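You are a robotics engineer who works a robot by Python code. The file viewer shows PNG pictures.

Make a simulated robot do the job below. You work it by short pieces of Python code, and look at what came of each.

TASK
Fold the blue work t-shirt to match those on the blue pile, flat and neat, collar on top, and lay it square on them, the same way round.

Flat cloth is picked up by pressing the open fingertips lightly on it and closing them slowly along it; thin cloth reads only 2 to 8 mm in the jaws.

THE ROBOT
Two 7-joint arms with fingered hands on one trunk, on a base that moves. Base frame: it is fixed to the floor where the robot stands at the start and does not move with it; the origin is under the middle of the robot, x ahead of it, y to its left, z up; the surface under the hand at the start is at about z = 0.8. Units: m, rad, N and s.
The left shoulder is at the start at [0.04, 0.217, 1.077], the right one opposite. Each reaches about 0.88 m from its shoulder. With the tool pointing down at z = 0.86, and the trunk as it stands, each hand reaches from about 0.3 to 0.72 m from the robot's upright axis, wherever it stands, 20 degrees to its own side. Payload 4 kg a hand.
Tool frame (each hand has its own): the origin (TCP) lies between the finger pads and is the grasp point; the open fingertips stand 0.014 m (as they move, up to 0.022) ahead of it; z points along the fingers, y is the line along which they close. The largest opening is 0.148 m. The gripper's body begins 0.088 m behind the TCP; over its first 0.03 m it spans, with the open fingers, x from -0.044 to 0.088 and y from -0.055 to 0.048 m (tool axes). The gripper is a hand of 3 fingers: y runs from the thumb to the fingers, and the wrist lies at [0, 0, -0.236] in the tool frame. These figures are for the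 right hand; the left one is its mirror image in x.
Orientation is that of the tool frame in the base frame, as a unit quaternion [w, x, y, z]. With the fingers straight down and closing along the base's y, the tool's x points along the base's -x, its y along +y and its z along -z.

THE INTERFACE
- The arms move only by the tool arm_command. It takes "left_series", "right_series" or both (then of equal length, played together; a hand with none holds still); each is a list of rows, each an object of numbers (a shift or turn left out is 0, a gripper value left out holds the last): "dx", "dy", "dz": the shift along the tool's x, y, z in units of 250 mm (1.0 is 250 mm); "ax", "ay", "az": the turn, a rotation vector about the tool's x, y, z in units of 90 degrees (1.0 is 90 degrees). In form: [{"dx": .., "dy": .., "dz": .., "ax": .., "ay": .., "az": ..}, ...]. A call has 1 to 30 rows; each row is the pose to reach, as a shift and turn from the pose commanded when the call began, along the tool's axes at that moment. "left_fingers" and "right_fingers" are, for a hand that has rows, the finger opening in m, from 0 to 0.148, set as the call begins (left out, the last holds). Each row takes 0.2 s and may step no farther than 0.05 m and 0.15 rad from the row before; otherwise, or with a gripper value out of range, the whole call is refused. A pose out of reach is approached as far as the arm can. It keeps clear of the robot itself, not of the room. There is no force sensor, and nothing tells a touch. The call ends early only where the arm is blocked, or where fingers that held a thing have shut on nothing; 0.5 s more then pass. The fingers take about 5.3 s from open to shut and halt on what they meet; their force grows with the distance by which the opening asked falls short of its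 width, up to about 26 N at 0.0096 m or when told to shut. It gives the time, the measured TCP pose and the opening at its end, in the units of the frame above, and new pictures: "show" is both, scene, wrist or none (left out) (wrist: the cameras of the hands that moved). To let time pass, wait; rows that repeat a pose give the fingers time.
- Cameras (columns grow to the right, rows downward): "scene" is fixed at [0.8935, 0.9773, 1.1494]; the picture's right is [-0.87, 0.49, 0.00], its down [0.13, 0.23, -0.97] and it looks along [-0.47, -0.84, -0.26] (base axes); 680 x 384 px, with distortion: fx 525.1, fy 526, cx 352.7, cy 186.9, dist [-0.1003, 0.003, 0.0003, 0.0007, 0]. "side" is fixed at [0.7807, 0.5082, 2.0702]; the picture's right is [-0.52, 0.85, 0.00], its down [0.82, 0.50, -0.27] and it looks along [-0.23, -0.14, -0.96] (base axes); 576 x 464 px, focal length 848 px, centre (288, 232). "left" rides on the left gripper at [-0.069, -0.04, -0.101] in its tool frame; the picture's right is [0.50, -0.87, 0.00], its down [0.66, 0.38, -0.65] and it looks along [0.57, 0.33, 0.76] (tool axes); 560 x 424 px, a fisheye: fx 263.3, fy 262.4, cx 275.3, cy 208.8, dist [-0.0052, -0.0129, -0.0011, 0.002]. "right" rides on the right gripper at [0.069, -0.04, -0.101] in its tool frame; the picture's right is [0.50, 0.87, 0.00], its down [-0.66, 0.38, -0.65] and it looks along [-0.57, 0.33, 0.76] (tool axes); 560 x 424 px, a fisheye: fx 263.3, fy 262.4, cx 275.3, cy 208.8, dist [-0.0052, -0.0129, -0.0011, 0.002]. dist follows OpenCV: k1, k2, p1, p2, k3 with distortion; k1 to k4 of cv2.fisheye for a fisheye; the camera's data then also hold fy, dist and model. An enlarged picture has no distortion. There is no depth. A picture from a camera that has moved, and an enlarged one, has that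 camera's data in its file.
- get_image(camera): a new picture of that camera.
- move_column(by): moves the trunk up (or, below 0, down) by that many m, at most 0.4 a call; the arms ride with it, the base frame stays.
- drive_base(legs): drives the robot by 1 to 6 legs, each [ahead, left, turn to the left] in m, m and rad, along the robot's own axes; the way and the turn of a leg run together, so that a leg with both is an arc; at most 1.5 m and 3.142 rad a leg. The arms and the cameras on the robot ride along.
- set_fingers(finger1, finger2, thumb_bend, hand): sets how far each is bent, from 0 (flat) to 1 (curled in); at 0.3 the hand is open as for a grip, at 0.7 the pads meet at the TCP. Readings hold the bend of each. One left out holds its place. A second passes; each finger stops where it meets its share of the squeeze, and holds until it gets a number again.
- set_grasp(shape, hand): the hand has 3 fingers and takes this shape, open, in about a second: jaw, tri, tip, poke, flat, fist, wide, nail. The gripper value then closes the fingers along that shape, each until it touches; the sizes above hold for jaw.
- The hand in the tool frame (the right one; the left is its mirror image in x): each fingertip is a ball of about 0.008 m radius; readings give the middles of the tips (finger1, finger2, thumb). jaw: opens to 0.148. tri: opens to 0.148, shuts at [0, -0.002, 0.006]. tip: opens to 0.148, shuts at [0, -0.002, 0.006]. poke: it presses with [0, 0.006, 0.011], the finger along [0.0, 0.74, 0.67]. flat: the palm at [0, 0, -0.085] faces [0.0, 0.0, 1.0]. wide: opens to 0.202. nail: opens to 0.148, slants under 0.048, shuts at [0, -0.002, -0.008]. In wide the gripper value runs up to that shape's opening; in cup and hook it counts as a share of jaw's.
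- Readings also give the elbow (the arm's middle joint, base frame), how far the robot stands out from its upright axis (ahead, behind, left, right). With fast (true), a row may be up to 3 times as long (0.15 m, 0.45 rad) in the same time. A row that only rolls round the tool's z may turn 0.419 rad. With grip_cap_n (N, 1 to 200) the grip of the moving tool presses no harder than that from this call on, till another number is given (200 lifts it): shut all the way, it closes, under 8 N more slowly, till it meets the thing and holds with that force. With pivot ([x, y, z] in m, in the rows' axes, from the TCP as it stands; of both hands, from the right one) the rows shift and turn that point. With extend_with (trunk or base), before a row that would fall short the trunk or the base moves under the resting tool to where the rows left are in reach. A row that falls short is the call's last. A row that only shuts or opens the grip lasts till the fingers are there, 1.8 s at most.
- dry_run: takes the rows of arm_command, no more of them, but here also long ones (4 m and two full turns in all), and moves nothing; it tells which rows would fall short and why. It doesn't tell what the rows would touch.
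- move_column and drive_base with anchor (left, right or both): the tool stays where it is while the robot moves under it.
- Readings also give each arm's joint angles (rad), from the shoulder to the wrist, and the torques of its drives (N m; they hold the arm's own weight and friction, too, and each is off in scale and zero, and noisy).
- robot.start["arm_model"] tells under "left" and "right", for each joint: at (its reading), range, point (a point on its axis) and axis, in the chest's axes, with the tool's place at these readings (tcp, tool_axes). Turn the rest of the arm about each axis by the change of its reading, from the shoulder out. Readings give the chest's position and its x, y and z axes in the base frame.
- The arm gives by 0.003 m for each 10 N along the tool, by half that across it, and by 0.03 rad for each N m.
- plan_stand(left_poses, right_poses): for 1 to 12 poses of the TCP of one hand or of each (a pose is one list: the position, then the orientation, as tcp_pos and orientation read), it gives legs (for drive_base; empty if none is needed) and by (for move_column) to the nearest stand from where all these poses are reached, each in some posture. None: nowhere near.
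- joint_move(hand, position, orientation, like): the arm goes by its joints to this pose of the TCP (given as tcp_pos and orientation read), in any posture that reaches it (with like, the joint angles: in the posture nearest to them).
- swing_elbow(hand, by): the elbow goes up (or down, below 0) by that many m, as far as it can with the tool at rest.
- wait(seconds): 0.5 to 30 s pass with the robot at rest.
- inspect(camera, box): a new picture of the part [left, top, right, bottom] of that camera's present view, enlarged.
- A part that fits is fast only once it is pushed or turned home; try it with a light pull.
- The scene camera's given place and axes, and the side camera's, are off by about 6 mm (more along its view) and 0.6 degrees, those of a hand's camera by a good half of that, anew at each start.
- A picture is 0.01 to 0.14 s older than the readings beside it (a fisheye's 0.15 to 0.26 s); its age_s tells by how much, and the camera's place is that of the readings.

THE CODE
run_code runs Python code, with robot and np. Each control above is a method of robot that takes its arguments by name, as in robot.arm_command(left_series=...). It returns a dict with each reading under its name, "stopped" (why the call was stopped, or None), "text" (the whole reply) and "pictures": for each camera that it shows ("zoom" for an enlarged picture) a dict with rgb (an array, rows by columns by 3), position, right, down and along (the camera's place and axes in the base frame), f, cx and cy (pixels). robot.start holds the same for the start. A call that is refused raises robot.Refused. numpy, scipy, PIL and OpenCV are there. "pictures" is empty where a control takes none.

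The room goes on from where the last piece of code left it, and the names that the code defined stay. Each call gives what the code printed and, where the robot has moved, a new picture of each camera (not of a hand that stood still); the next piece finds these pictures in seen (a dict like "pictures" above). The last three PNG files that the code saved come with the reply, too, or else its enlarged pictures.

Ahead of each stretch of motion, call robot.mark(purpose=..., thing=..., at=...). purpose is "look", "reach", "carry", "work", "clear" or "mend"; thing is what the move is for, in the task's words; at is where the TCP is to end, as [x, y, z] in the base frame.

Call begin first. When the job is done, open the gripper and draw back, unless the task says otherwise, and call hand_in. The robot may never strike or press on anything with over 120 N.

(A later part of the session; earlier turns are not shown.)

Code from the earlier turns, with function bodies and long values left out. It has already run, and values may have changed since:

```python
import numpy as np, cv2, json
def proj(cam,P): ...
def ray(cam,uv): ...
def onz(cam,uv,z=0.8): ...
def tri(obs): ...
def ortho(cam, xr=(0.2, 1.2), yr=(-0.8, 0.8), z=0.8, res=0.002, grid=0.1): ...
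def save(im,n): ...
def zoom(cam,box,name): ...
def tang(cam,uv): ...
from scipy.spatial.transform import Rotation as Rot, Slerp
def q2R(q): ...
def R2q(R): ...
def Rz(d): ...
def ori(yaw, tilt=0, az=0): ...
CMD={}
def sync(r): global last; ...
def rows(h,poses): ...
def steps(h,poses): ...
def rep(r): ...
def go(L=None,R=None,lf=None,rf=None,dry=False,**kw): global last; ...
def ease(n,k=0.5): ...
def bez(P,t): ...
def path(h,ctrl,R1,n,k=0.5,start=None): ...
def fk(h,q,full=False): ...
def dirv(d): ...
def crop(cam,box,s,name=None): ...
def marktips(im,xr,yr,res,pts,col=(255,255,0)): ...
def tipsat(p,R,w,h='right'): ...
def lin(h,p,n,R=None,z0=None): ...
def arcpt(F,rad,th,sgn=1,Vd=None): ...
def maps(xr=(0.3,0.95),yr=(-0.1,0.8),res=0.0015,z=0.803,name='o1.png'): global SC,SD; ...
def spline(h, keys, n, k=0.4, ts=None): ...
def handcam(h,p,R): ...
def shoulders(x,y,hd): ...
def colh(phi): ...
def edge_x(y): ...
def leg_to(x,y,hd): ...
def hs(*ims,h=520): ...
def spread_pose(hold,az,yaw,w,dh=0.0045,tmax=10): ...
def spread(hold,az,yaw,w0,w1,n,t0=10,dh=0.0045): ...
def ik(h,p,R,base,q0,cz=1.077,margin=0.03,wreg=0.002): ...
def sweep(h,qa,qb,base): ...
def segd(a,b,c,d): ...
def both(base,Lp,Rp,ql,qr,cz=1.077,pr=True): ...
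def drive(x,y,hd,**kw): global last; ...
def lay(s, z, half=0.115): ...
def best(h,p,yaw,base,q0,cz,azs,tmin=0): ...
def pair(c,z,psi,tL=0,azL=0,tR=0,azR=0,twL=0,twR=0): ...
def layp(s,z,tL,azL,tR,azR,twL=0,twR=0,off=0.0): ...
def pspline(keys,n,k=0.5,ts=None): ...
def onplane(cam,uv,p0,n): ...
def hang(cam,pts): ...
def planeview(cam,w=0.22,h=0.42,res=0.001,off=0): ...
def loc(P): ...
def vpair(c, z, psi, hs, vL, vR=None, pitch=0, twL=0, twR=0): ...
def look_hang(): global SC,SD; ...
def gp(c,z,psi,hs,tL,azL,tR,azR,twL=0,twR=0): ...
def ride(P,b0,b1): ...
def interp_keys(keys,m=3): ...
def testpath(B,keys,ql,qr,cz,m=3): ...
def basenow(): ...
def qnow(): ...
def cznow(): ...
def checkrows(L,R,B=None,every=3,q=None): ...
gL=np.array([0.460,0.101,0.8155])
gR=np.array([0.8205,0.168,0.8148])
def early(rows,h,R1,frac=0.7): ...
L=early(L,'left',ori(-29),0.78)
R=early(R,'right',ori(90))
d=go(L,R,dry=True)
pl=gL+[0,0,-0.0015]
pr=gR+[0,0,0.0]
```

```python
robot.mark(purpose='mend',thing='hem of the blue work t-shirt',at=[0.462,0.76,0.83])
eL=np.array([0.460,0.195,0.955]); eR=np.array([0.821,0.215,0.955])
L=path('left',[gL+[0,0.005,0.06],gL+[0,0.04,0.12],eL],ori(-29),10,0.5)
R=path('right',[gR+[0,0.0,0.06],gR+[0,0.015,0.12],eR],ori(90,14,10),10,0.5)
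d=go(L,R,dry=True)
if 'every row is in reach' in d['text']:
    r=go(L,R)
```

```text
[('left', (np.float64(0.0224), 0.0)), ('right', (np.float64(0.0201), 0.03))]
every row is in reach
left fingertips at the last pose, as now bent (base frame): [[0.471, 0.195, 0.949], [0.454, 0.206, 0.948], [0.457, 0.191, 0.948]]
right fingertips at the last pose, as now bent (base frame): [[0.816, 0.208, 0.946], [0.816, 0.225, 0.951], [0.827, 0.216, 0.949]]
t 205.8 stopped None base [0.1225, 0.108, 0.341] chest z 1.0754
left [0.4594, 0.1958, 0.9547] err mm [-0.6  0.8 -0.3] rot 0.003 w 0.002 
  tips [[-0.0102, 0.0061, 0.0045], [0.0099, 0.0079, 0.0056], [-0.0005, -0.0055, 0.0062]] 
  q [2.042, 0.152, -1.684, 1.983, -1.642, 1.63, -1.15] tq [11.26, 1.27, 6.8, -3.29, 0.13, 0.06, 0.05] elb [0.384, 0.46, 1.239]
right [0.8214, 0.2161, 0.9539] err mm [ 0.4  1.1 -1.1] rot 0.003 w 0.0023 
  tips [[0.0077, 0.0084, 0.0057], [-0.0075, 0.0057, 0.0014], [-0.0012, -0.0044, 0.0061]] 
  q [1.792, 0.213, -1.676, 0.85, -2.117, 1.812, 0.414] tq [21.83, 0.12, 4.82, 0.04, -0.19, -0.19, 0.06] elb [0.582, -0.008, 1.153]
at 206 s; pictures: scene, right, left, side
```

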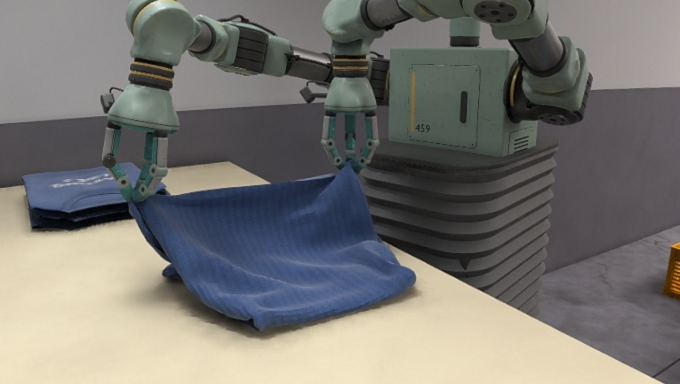

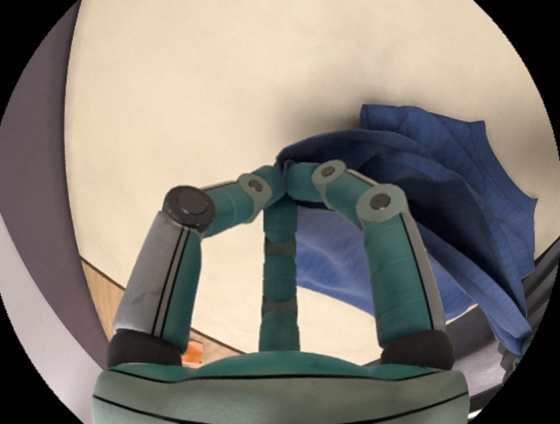

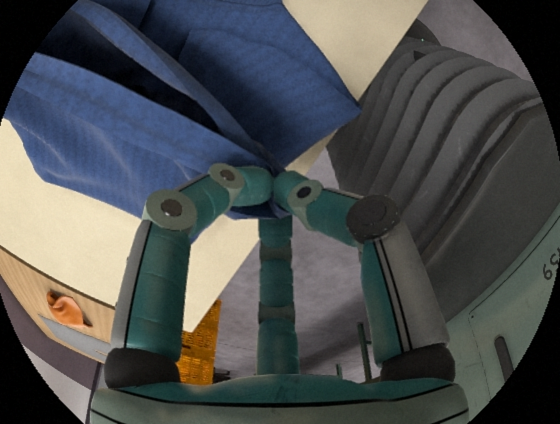

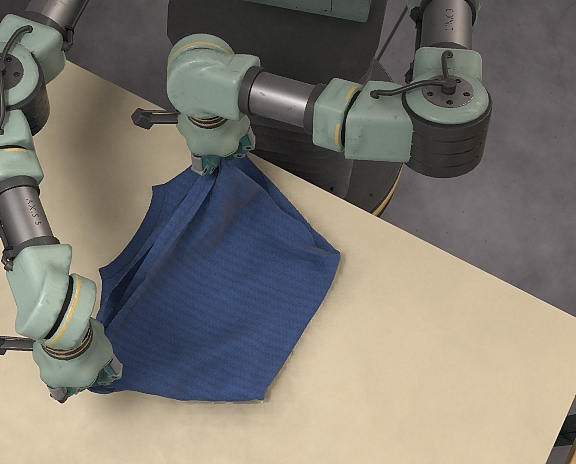

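```python
r=drive(0.10,0.598,19.5)
maps(xr=(0.3,0.95),yr=(0.0,0.8),res=0.0013)
```

```text
t 209.5 stopped None base [0.0987, 0.5963, 0.34] chest z 1.0754
left [0.4362, 0.6852, 0.9545] err mm [0. 0. 0.] rot 0.0 w 0.002 
  tips [[-0.0102, 0.0061, 0.0045], [0.0096, 0.0083, 0.0062], [-0.0005, -0.0055, 0.0062]] 
  q [2.042, 0.152, -1.684, 1.983, -1.642, 1.63, -1.15] tq [11.44, 1.26, 6.82, -2.43, 0.15, 0.02, 0.01] elb [0.362, 0.949, 1.239]
right [0.7981, 0.7043, 0.9535] err mm [0. 0. 0.] rot 0.0 w 0.0023 
  tips [[0.0077, 0.0084, 0.0057], [-0.0075, 0.0057, 0.0014], [-0.0012, -0.0044, 0.0061]] 
  q [1.792, 0.213, -1.676, 0.85, -2.117, 1.812, 0.412] tq [21.75, 0.19, 4.81, -0.08, -0.22, -0.15, 0.08] elb [0.558, 0.481, 1.153]
at 210 s; pictures: scene, right, left, side, o1.png
```

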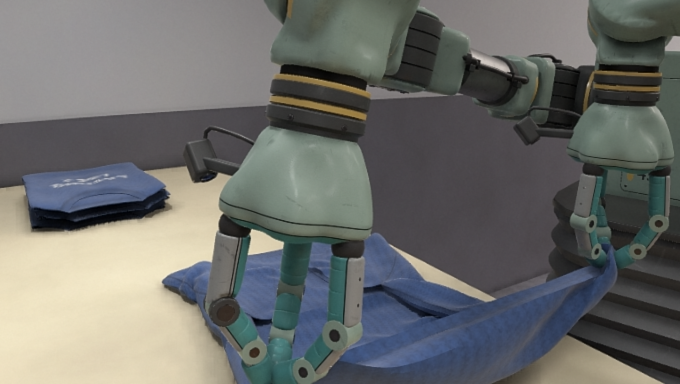

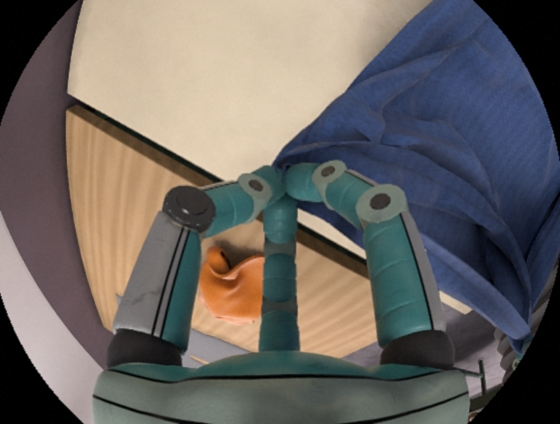

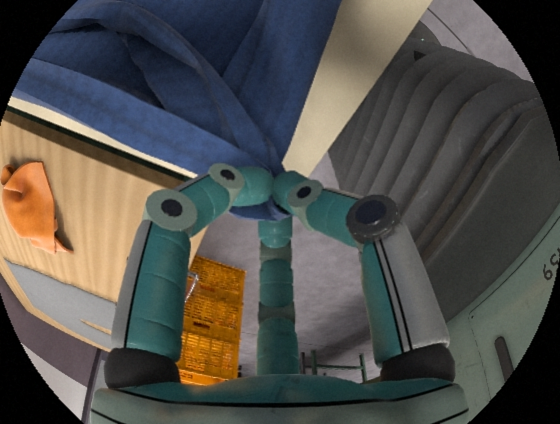

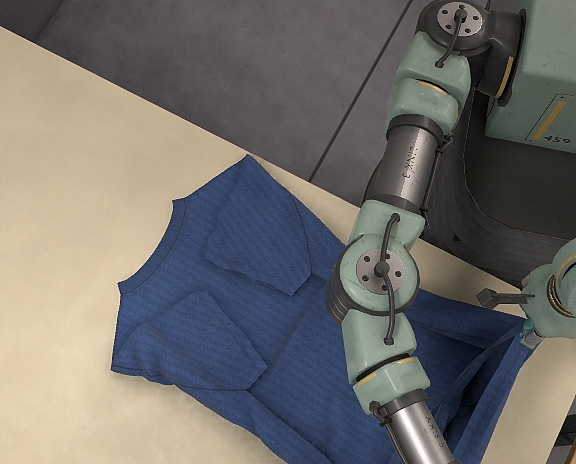

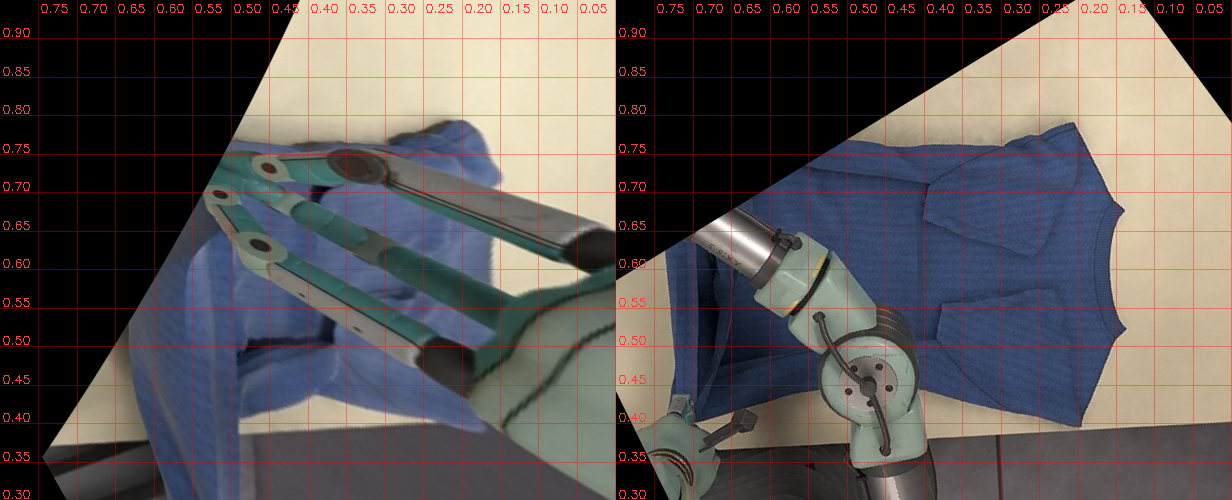

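```python
CL=robot.get_image(camera='left')['pictures']['left']; CR=robot.get_image(camera='right')['pictures']['right']
xr=(0.3,1.0); yr=(0.35,1.05)
save(np.hstack([ortho(c,xr,yr,0.801,0.001,0.05) for c in (CL,CR)]),'o1.png')
```

```text
at 210 s; pictures: o1.png
```

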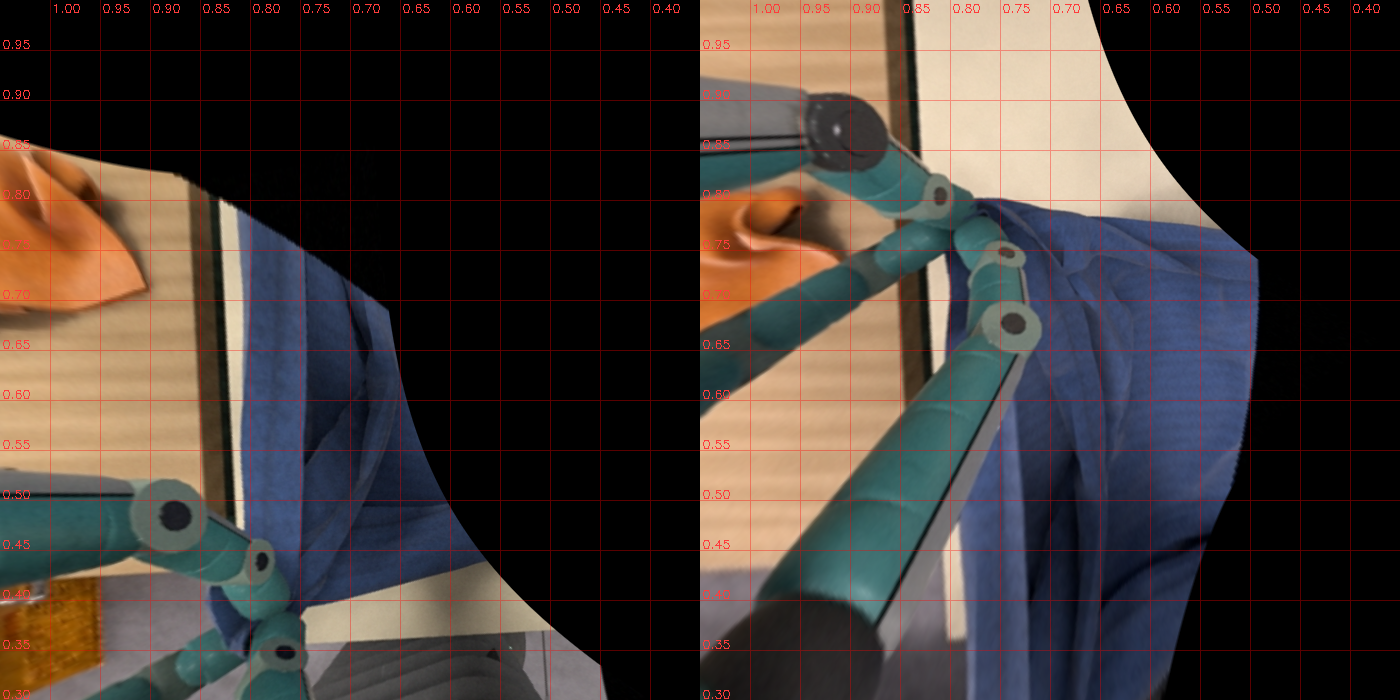

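```python
eL=np.array([0.438,0.780,0.828]); eR=np.array([0.799,0.783,0.830])
L=path('left',[np.array([0.437,0.735,0.905]),np.array([0.438,0.770,0.855]),eL],ori(-29,38,-80),12,0.5)
R=path('right',[np.array([0.798,0.745,0.905]),np.array([0.799,0.775,0.857]),eR],ori(90,20,0),12,0.5)
d=go(L,R,dry=True)
if 'every row is in reach' in d['text']:
    r=go(L,R)
    CL=robot.get_image(camera='left')['pictures']['left']; CR=robot.get_image(camera='right')['pictures']['right']
    maps(xr=(0.3,0.95),yr=(0.0,0.85),res=0.0013)
```

```text
[('left', (np.float64(0.0182), 0.069)), ('right', (np.float64(0.0167), 0.012))]
every row is in reach
left fingertips at the last pose, as now bent (base frame): [[0.451, 0.777, 0.825], [0.435, 0.785, 0.816], [0.436, 0.772, 0.826]]
right fingertips at the last pose, as now bent (base frame): [[0.794, 0.774, 0.822], [0.794, 0.79, 0.827], [0.805, 0.782, 0.826]]
t 213.2 stopped None base [0.0987, 0.5963, 0.34] chest z 1.0754
left [0.4381, 0.7795, 0.8284] err mm [ 0.1 -0.5  0.4] rot 0.006 w 0.002 
  tips [[-0.0102, 0.0061, 0.0045], [0.0087, 0.0082, 0.0068], [-0.0005, -0.0055, 0.0062]] 
  q [1.475, 0.815, -1.656, 2.155, -1.691, 1.021, -1.463] tq [11.0, 0.2, 7.24, 0.99, 0.24, -0.37, 0.1] elb [0.235, 1.137, 1.048]
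right [0.7989, 0.7825, 0.8302] err mm [-0.1 -0.5  0.2] rot 0.005 w 0.0023 
  tips [[0.0077, 0.0084, 0.0057], [-0.0075, 0.0057, 0.0014], [-0.0012, -0.0044, 0.0061]] 
  q [1.576, -0.017, -1.707, 0.648, -2.227, 1.557, 0.599] tq [22.2, 0.02, 3.8, 0.4, -0.3, -0.14, 0.1] elb [0.538, 0.563, 1.074]
at 213 s; pictures: scene, right, left, side, o1.png
```

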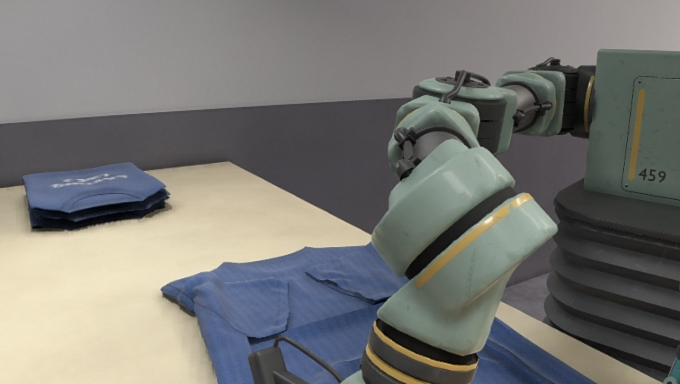

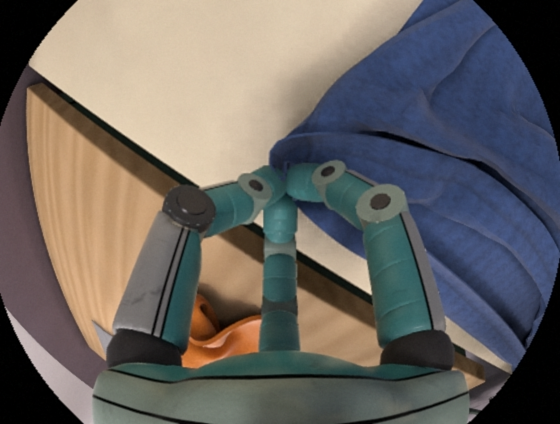

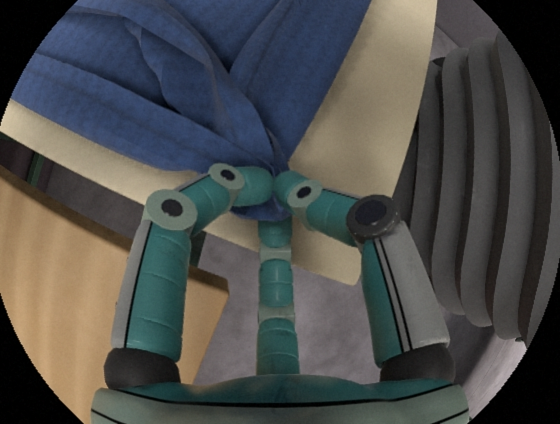

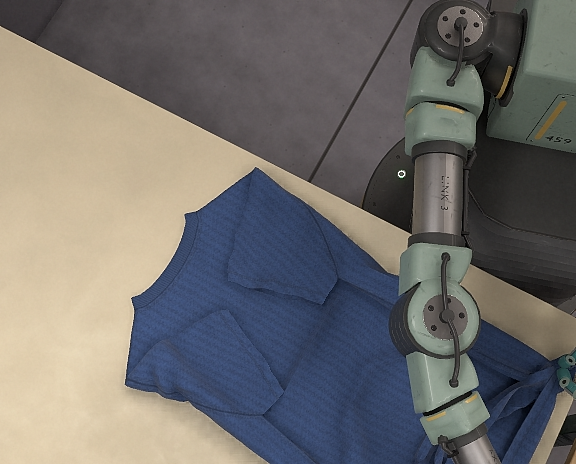

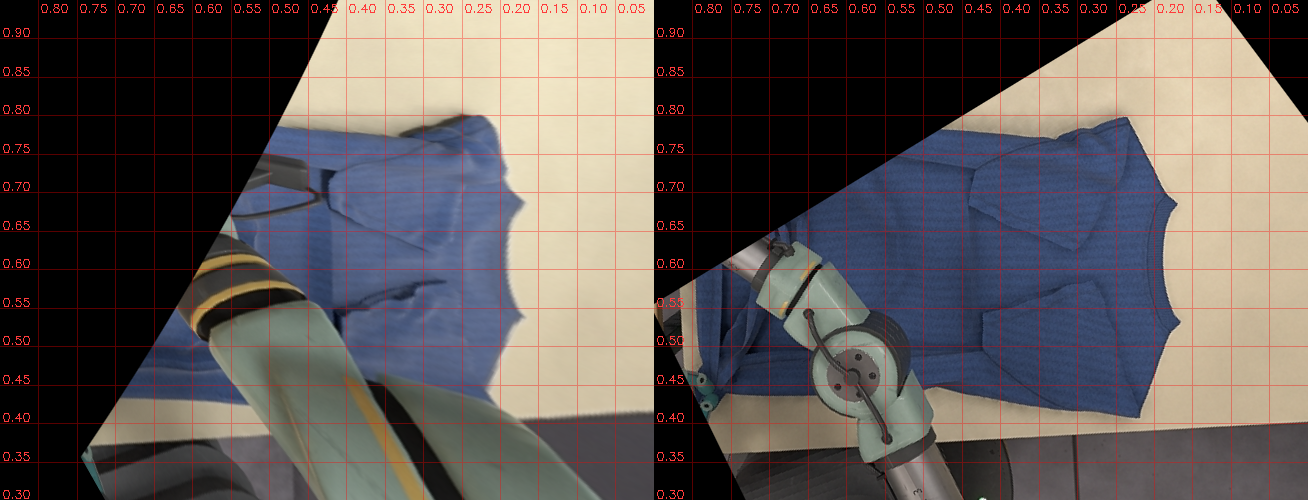

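```python
xr=(0.33,0.93); yr=(0.45,1.0)
save(np.hstack([ortho(c,xr,yr,0.808,0.0009,0.05) for c in (CL,CR)]),'o1.png')
z1=zoom('left',[40,0,340,260],'z1.png'); z2=zoom('right',[250,40,540,340],'z2.png')
```

```text
z1.png {'position': array([0.465, 0.788, 0.954]), 'right': array([-0.871, -0.44 ,  0.217]), 'down': array([-0.434,  0.898,  0.08 ]), 'along': array([-0.23 , -0.025, -0.973]), 'f': np.float64(226.3), 'cx': np.float64(485.2), 'cy': np.float64(485.2), 'age_s': np.float64(0.176), 'rgb': (560, 560, 3)}
z2.png {'position': array([0.801, 0.713, 0.939]), 'right': array([-0.815, -0.499, -0.295]), 'down': array([-0.578,  0.659,  0.481]), 'along': array([-0.046,  0.563, -0.826]), 'f': np.float64(130.6), 'cx': np.float64(279.8), 'cy': np.float64(279.8), 'age_s': np.float64(0.206), 'rgb': (560, 560, 3)}
at 213 s; pictures: o1.png, z1.png, z2.png
```

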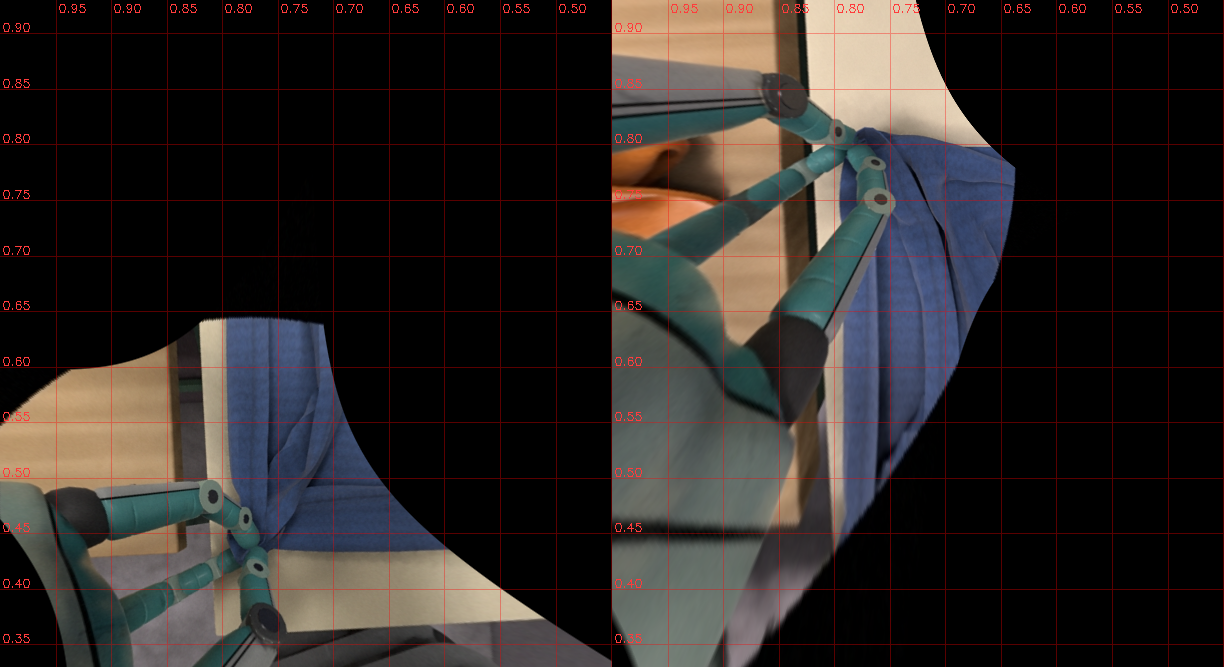

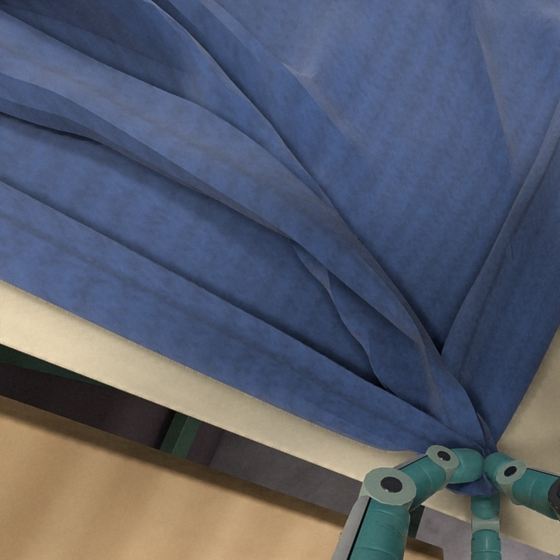

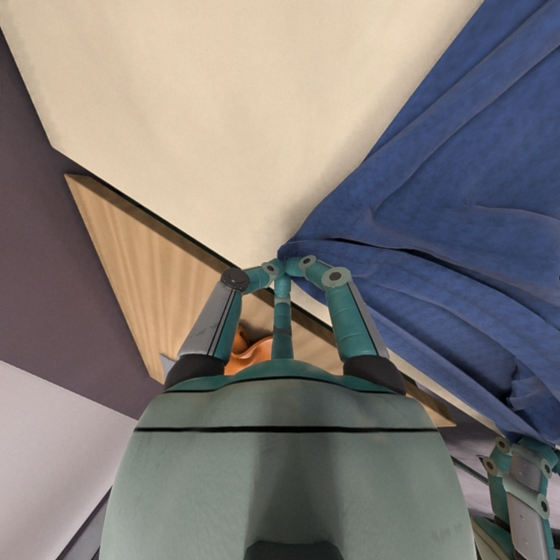

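```python
robot.mark(purpose='mend',thing='hem of the blue work t-shirt',at=[0.452,0.68,0.93])
pL,RL=CMD['left']; pR,RR=CMD['right']
hL=np.array([0.455,0.68,0.935]); hR=np.array([0.785,0.68,0.935])
L=[(pL+[0,0.002,0.003],RL),(pL+[0,0.004,0.008],RL)]+path('left',[pL+[0,0.012,0.07],pL+[0.01,-0.02,0.115],hL],ori(30),12,0.4,start=(pL+[0,0.004,0.008],RL))
R=[(pR+[0,0.001,0.002],RR),(pR+[0,0.002,0.005],RR)]+path('right',[pR+[0,0.0,0.07],pR+[-0.01,-0.04,0.11],hR],ori(90),12,0.4,start=(pR+[0,0.002,0.005],RR))
d=go(L,R,dry=True)
if 'every row is in reach' in d['text']:
    r=go(L,R,0.044,0.044)
    CL=robot.get_image(camera='left')['pictures']['left']; CR=robot.get_image(camera='right')['pictures']['right']
    xr=(0.33,0.93); yr=(0.45,0.9)
    save(np.hstack([ortho(c,xr,yr,0.808,0.0008,0.05) for c in (CL,CR)]),'o1.png')
```

```text
[('left', (np.float64(0.0161), 0.12)), ('right', (np.float64(0.0153), 0.035))]
every row is in reach
left fingertips at the last pose, as now bent (base frame): [[0.461, 0.689, 0.93], [0.443, 0.682, 0.929], [0.458, 0.675, 0.929]]
right fingertips at the last pose, as now bent (base frame): [[0.777, 0.671, 0.929], [0.779, 0.687, 0.933], [0.789, 0.679, 0.929]]
t 217.8 stopped None base [0.0987, 0.5963, 0.34] chest z 1.0754
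left [0.4555, 0.6792, 0.935] err mm [ 0.5 -0.8  0. ] rot 0.003 w 0.0464 
  tips [[-0.0264, 0.0141, 0.0063], [0.0259, 0.0157, 0.0062], [-0.0004, -0.0307, 0.0062]] 
  q [1.955, 0.127, -1.669, 1.929, -1.74, 1.677, -0.143] tq [12.21, 1.52, 6.86, -2.87, 0.09, -0.01, 0.03] elb [0.377, 0.945, 1.211]
right [0.7851, 0.6788, 0.9354] err mm [ 0.1 -1.2  0.4] rot 0.005 w 0.0456 
  tips [[0.0283, 0.0142, 0.0059], [-0.0257, 0.0147, 0.0062], [0.0008, -0.0299, 0.0061]] 
  q [1.766, 0.099, -1.768, 0.464, -2.007, 2.037, 0.017] tq [22.1, 0.32, 3.4, -0.1, 0.03, -0.04, 0.12] elb [0.549, 0.521, 1.142]
at 218 s; pictures: scene, right, left, side, o1.png
```

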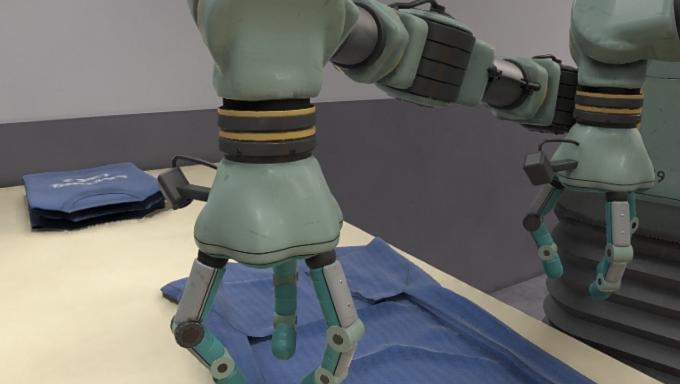

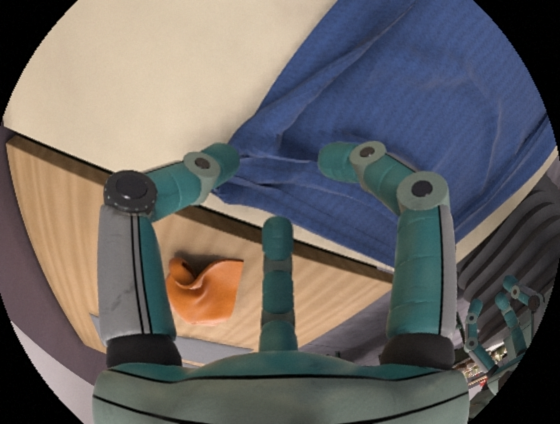

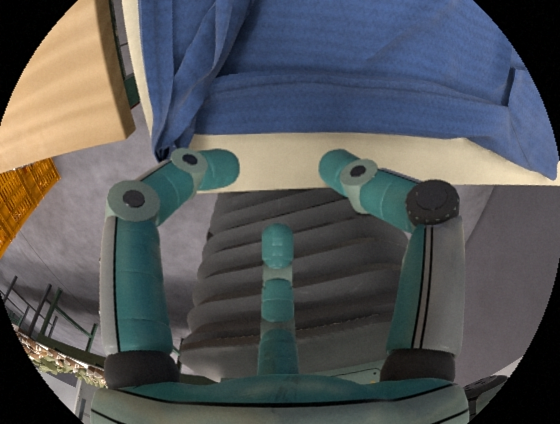

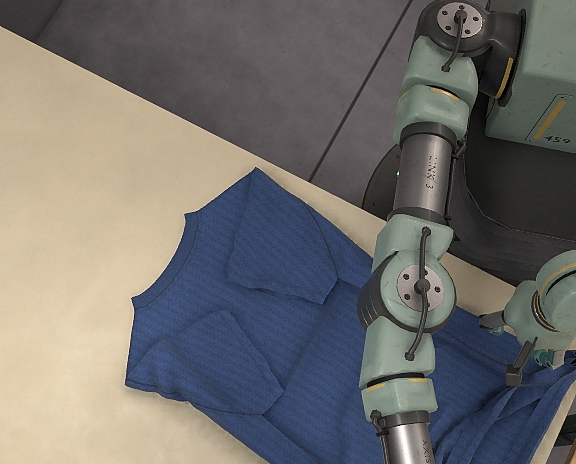

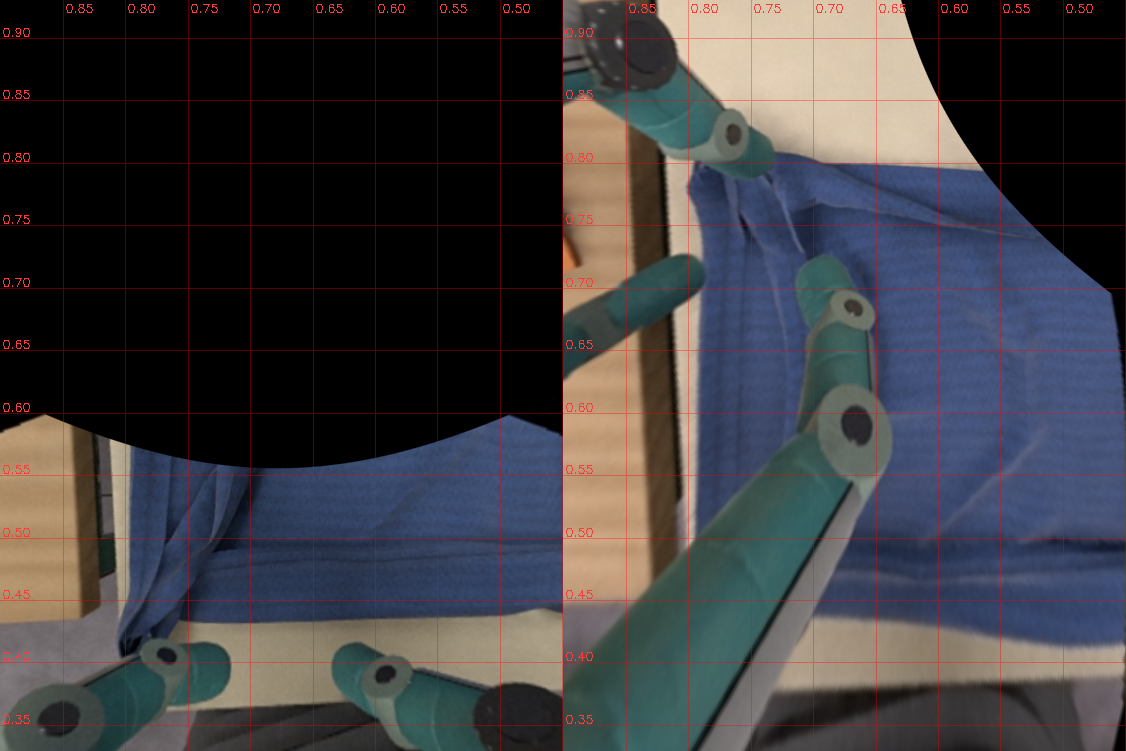

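```python
robot.mark(purpose='mend',thing='side edges of the blue work t-shirt',at=[0.447,0.683,0.815])
gL=np.array([0.447,0.683,0.8146]); gR=np.array([0.790,0.678,0.8146])
L=path('left',[gL+[0,0,0.06],gL],ori(30),8,0.5)
R=path('right',[gR+[0,0,0.06],gR],ori(90),8,0.5)
d=go(L,R,dry=True)
if 'every row is in reach' in d['text']:
    r=go(L,R)
    r=go([(gL,ori(30))]*8,[(gR,ori(90))]*8,0.0,0.0)
```

```text
[('left', (np.float64(0.0186), 0.0)), ('right', (np.float64(0.0186), 0.0))]
every row is in reach
left fingertips at the last pose, as now bent (base frame): [[0.462, 0.708, 0.809], [0.417, 0.683, 0.809], [0.463, 0.656, 0.809]]
right fingertips at the last pose, as now bent (base frame): [[0.775, 0.65, 0.809], [0.775, 0.703, 0.809], [0.82, 0.677, 0.809]]
t 220.1 stopped None base [0.0987, 0.5963, 0.34] chest z 1.0754
left [0.4473, 0.6814, 0.8161] err mm [ 0.3 -1.6  1.5] rot 0.007 w 0.0425 
  tips [[-0.0196, 0.012, 0.0032], [0.0205, 0.0118, 0.0025], [0.0004, -0.0267, 0.0045]] 
  q [1.744, 0.106, -1.831, 2.005, -1.967, 1.522, 0.038] tq [11.19, 0.72, 5.09, -0.83, 0.19, 0.08, -0.01] elb [0.4, 0.946, 1.132]
right [0.789, 0.6753, 0.8183] err mm [-1.  -2.7  3.7] rot 0.003 w 0.0456 
  tips [[0.0266, 0.015, 0.0053], [-0.0257, 0.0147, 0.0062], [0.0008, -0.0299, 0.0061]] 
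  q [1.574, 0.134, -1.721, 0.529, -2.005, 1.805, 0.169] tq [17.49, -1.31, 2.69, 0.15, 0.18, -0.18, 0.0] elb [0.558, 0.511, 1.073]
t 224.1 stopped None base [0.0987, 0.5963, 0.34] chest z 1.0753
left [0.4471, 0.6819, 0.8163] err mm [ 0.1 -1.1  1.7] rot 0.003 w 0.0195 
  tips [[-0.0085, 0.0029, 0.0008], [0.0084, 0.0028, 0.0009], [-0.001, -0.0114, 0.0035]] 
  q [1.745, 0.108, -1.831, 2.005, -1.963, 1.522, 0.035] tq [10.99, 0.69, 5.16, -0.15, 0.2, 0.11, 0.01] elb [0.4, 0.946, 1.132]
right [0.7893, 0.6775, 0.8177] err mm [-0.7 -0.5  3.1] rot 0.009 w 0.0027 
  tips [[0.0112, 0.0059, 0.0026], [-0.0071, 0.0082, 0.0069], [0.0004, -0.0028, 0.0051]] 
  q [1.574, 0.136, -1.716, 0.532, -2.002, 1.796, 0.173] tq [17.63, 0.45, 2.31, 0.13, -0.22, 0.13, 0.07] elb [0.558, 0.511, 1.073]
at 224 s; pictures: scene, right, left, side
```

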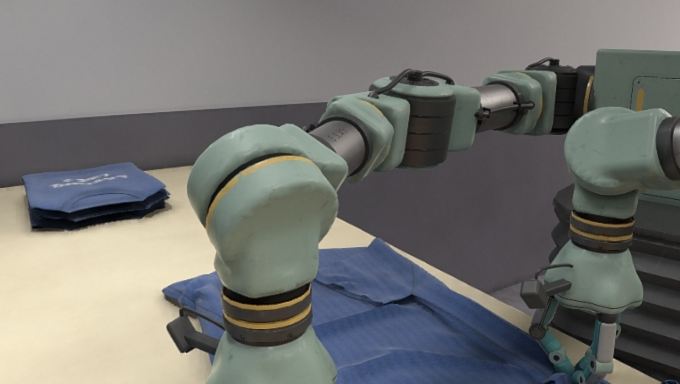

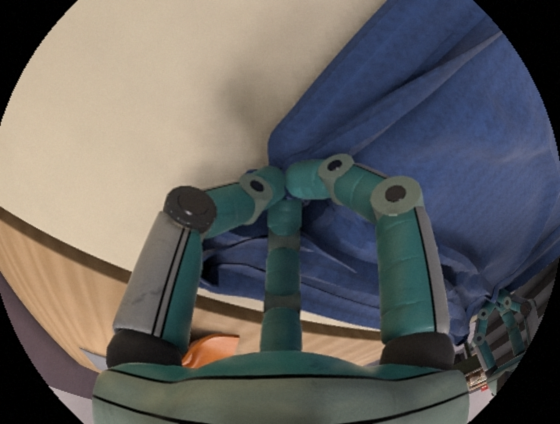

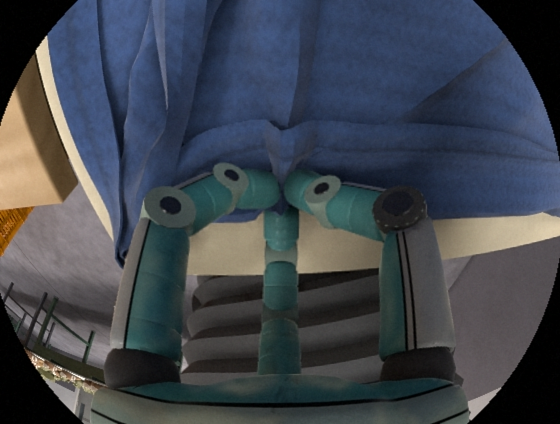

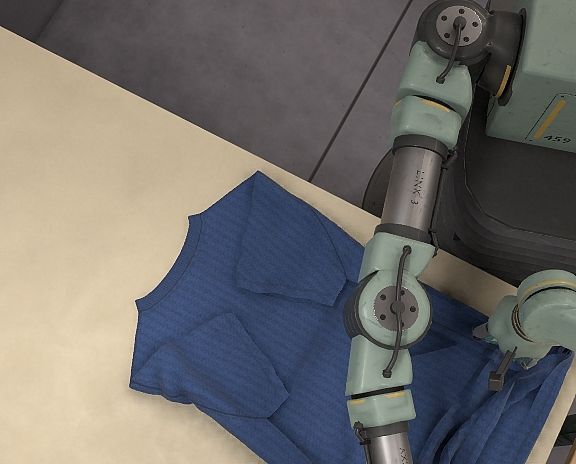

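```python
z2=zoom('right',[200,110,360,270],'z2.png')
```

```text
z2.png {'position': array([0.829, 0.607, 0.918]), 'right': array([-0.867, -0.498, -0.003]), 'down': array([-0.377,  0.652,  0.658]), 'along': array([-0.326,  0.572, -0.753]), 'f': np.float64(846.5), 'cx': np.float64(262.3), 'cy': np.float64(349.6), 'age_s': np.float64(0.195), 'rgb': (560, 560, 3)}
at 224 s; pictures: z2.png
```

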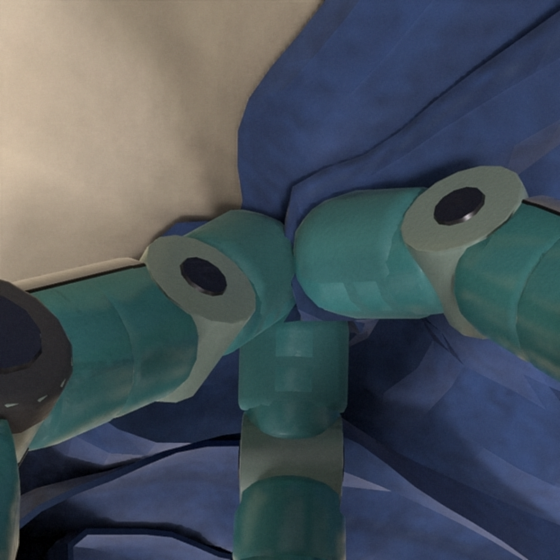

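```python
L=path('left',[gL+[0,-0.003,0.04]],ori(30),4,0.4)
R=path('right',[gR+[0,-0.003,0.04]],ori(90),4,0.4)
r=go(L,R)
```

```text
t 225.9 stopped None base [0.0987, 0.5963, 0.34] chest z 1.0753
left [0.4472, 0.6789, 0.8543] err mm [ 0.2 -1.1 -0.3] rot 0.003 w 0.0195 
  tips [[-0.0085, 0.0029, 0.0008], [0.0084, 0.0028, 0.0009], [-0.001, -0.0114, 0.0035]] 
  q [1.813, 0.112, -1.772, 2.005, -1.888, 1.567, 0.002] tq [12.37, 0.9, 7.41, -1.27, 0.17, -0.03, 0.0] elb [0.395, 0.945, 1.159]
right [0.7899, 0.6739, 0.8548] err mm [-0.1 -1.1  0.2] rot 0.005 w 0.0027 
  tips [[0.0112, 0.0059, 0.0026], [-0.0061, 0.009, 0.0072], [0.0004, -0.0028, 0.0051]] 
  q [1.641, 0.15, -1.735, 0.56, -1.998, 1.866, 0.152] tq [22.01, -0.64, 3.66, -0.3, 0.03, 0.05, 0.08] elb [0.559, 0.505, 1.096]
at 226 s; pictures: scene, right, left, side
```

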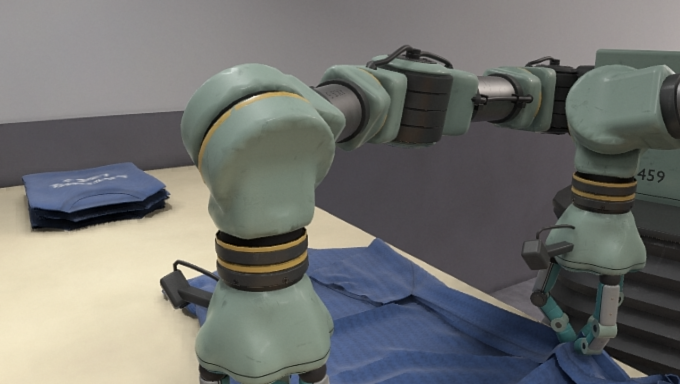

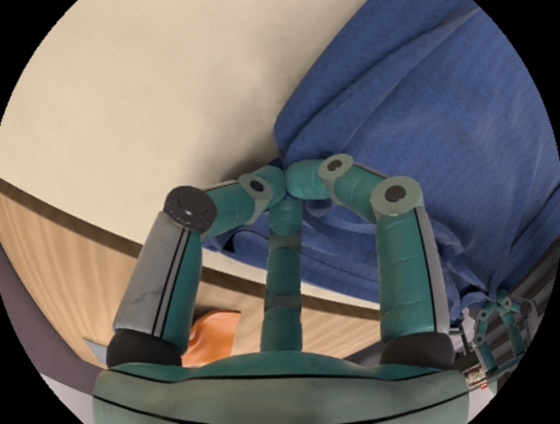

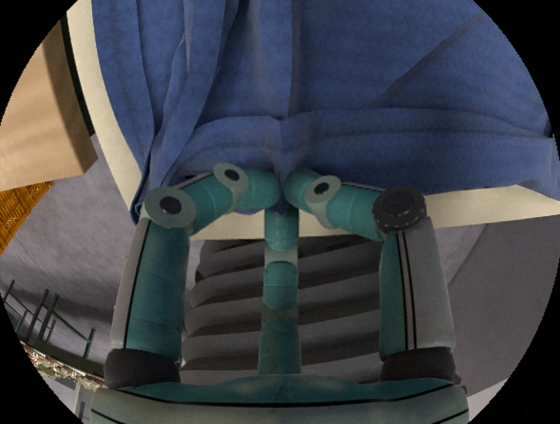

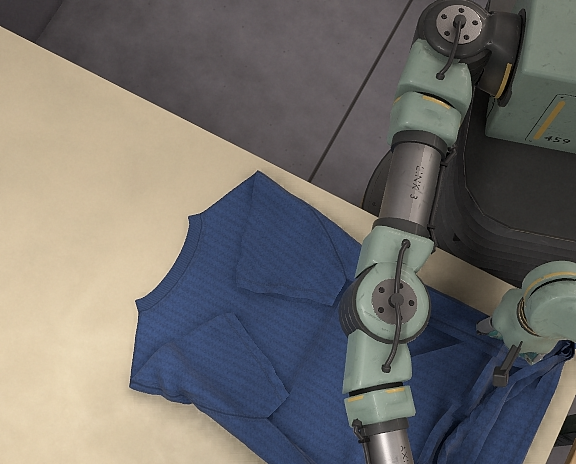

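```python
z2=zoom('right',[200,110,360,270],'z2.png')
```

```text
z2.png {'position': array([0.829, 0.604, 0.956]), 'right': array([-0.867, -0.498, -0.   ]), 'down': array([-0.376,  0.655,  0.656]), 'along': array([-0.326,  0.569, -0.755]), 'f': np.float64(846.5), 'cx': np.float64(262.3), 'cy': np.float64(349.6), 'age_s': np.float64(0.192), 'rgb': (560, 560, 3)}
at 226 s; pictures: z2.png
```

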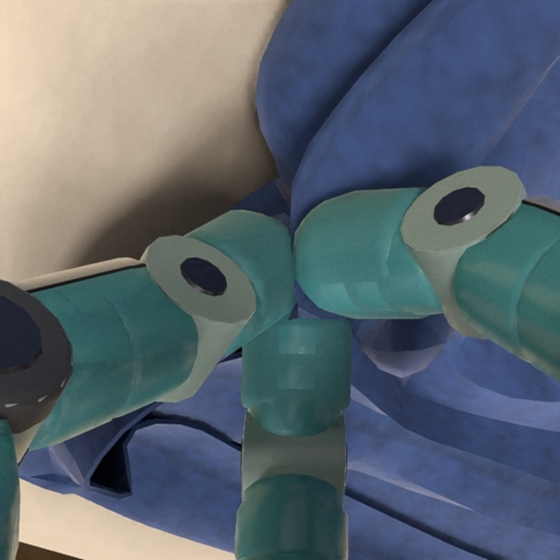

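```python
eL=np.array([0.452,0.665,0.985]); eR=np.array([0.797,0.662,0.985])
L=path('left',[eL],ori(30),8,0.45)
R=path('right',[eR],ori(90,10,10),8,0.45)
d=go(L,R,dry=True)
if 'every row is in reach' in d['text']:
    r=go(L,R)
```

```text
[('left', (np.float64(0.0199), 0.0)), ('right', (np.float64(0.0199), 0.026))]
every row is in reach
left fingertips at the last pose, as now bent (base frame): [[0.457, 0.671, 0.984], [0.443, 0.663, 0.984], [0.457, 0.654, 0.982]]
right fingertips at the last pose, as now bent (base frame): [[0.791, 0.65, 0.982], [0.789, 0.667, 0.977], [0.801, 0.661, 0.981]]
t 228.7 stopped None base [0.0987, 0.5963, 0.34] chest z 1.0753
left [0.4521, 0.6633, 0.985] err mm [ 0.1 -1.7  0. ] rot 0.004 w 0.0195 
  tips [[-0.0085, 0.0029, 0.0008], [0.0084, 0.0028, 0.0009], [-0.001, -0.0114, 0.0035]] 
  q [2.047, 0.098, -1.607, 1.861, -1.658, 1.747, -0.199] tq [11.46, 1.59, 6.59, -3.28, 0.14, 0.01, 0.01] elb [0.367, 0.93, 1.243]
right [0.7965, 0.6607, 0.9855] err mm [-0.5 -1.3  0.5] rot 0.004 w 0.0027 
  tips [[0.0112, 0.0059, 0.0026], [-0.0061, 0.009, 0.0072], [0.0004, -0.0028, 0.0051]] 
  q [1.869, 0.274, -1.737, 0.834, -2.032, 1.902, 0.274] tq [21.03, -1.32, 4.63, -0.89, -0.07, -0.05, 0.04] elb [0.556, 0.456, 1.177]
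at 229 s; pictures: scene, right, left, side
```

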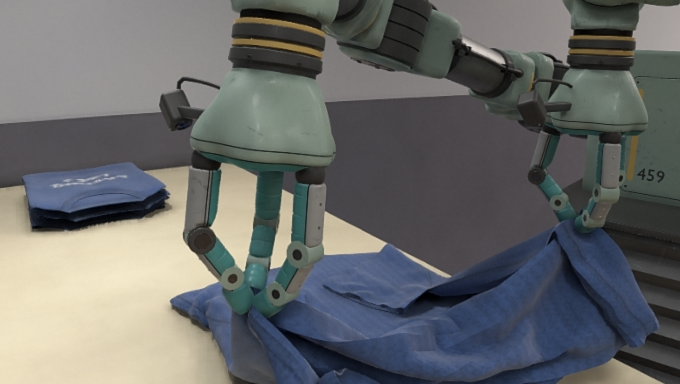

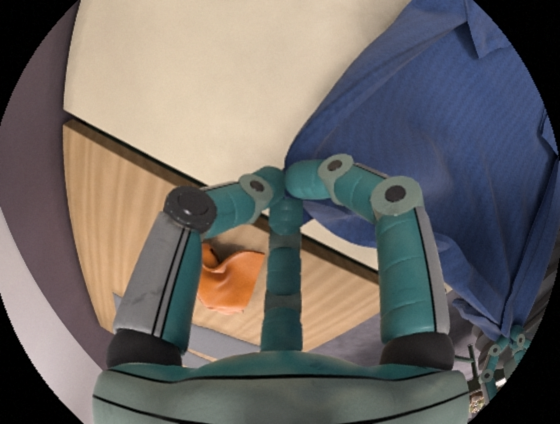

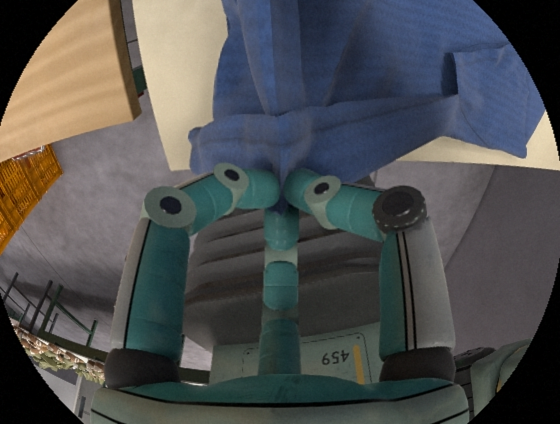

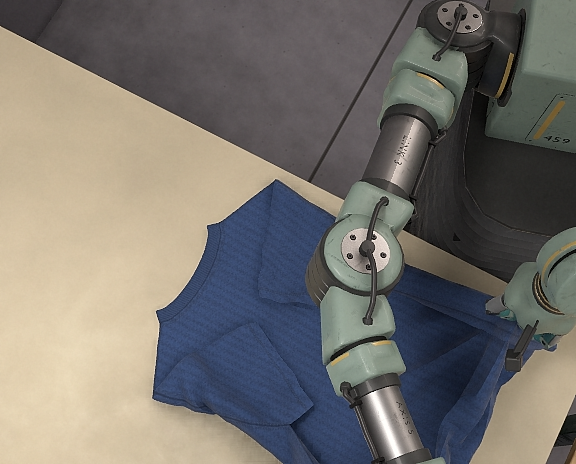

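```python
z1=zoom('scene',[220,200,680,384],'z1.png'); z2=zoom('side',[380,260,576,464],'z2.png')
SC=robot.get_image(camera='scene')['pictures']['scene']
# heights along the hands' plane y=0.665
def ony(cam,uv,y):
    o=np.array(cam['position']); d=ray(cam,uv)
    d=d[1] if isinstance(d,tuple) else d
    return o+d*(y-o[1])/d[1]
for uv in [(430,333),(470,322),(400,345),(520,290),(657,325),(600,372),(640,345)]: print(uv,ony(SC,uv,0.67).round(3))
```

```text
z1.png {'position': array([0.894, 0.977, 1.149]), 'right': array([-0.872,  0.489,  0.   ]), 'down': array([ 0.127,  0.227, -0.966]), 'along': array([-0.472, -0.842, -0.261]), 'f': np.float64(739.8), 'cx': np.float64(191.1), 'cy': np.float64(81.8), 'age_s': np.float64(0.134), 'rgb': (385, 680, 3)}
z2.png {'position': array([0.781, 0.508, 2.07 ]), 'right': array([-0.521,  0.854,  0.   ]), 'down': array([ 0.821,  0.501, -0.274]), 'along': array([-0.234, -0.143, -0.962]), 'f': np.float64(1927.6), 'cx': np.float64(-79.1), 'cy': np.float64(-63.7), 'age_s': np.float64(0.109), 'rgb': (464, 576, 3)}
(430, 333) [0.647 0.67  0.918]
(470, 322) [0.603 0.67  0.916]
(400, 345) [0.677 0.67  0.916]
(520, 290) [0.543 0.67  0.932]
(657, 325) [0.281 0.67  0.816]
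(600, 372) [0.391 0.67  0.788]
(640, 345) [0.314 0.67  0.798]
at 229 s; pictures: z1.png, z2.png
```

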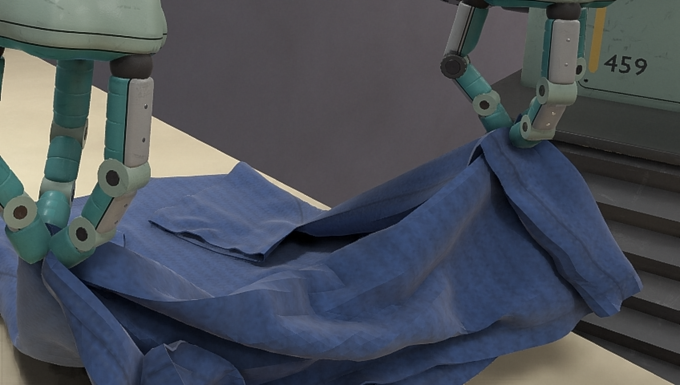

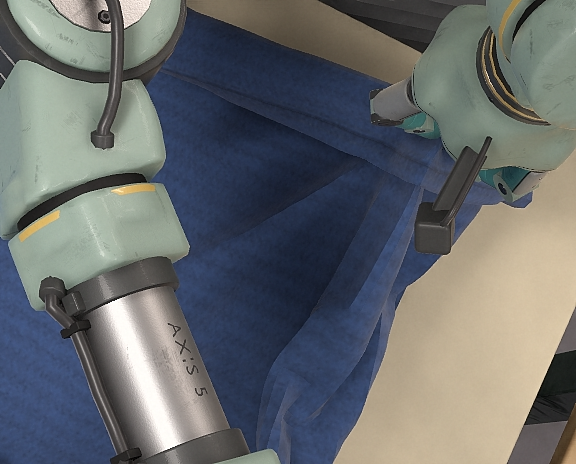

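```python
eL=np.array([0.437,0.655,1.025]); eR=np.array([0.808,0.652,1.025])
L=path('left',[eL],ori(30),5,0.45)
R=path('right',[eR],ori(90,12,10),5,0.45)
d=go(L,R,dry=True)
if 'every row is in reach' in d['text']:
    r=go(L,R)
    z1=zoom('scene',[200,140,680,384],'z1.png')
```

```text
[('left', (np.float64(0.0107), 0.0)), ('right', (np.float64(0.0104), 0.008))]
every row is in reach
left fingertips at the last pose, as now bent (base frame): [[0.442, 0.66, 1.024], [0.428, 0.652, 1.024], [0.442, 0.644, 1.022]]
right fingertips at the last pose, as now bent (base frame): [[0.802, 0.64, 1.022], [0.8, 0.657, 1.017], [0.812, 0.651, 1.021]]
t 231.0 stopped None base [0.0987, 0.5963, 0.34] chest z 1.0753
left [0.4372, 0.6532, 1.0248] err mm [ 0.2 -1.8 -0.2] rot 0.004 w 0.0191 
  tips [[-0.0085, 0.0029, 0.0008], [0.0084, 0.0028, 0.0009], [-0.001, -0.0114, 0.0035]] 
  q [2.121, 0.087, -1.55, 1.834, -1.595, 1.806, -0.22] tq [10.97, 2.22, 6.64, -3.55, 0.17, 0.01, 0.1] elb [0.355, 0.921, 1.268]
right [0.8078, 0.6513, 1.0253] err mm [-0.2 -0.7  0.3] rot 0.004 w 0.0027 
  tips [[0.0112, 0.0059, 0.0026], [-0.0061, 0.009, 0.0072], [0.0004, -0.0028, 0.0051]] 
  q [1.93, 0.253, -1.758, 0.74, -2.025, 1.937, 0.18] tq [21.58, -1.29, 4.26, -1.12, -0.14, -0.11, 0.05] elb [0.548, 0.462, 1.198]
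z1.png {'position': array([0.894, 0.977, 1.149]), 'right': array([-0.872,  0.489,  0.   ]), 'down': array([ 0.127,  0.227, -0.966]), 'along': array([-0.472, -0.842, -0.261]), 'f': np.float64(709.3), 'cx': np.float64(211.2), 'cy': np.float64(94.3), 'age_s': np.float64(0.114), 'rgb': (385, 680, 3)}
at 231 s; pictures: scene, right, left, side, z1.png
```

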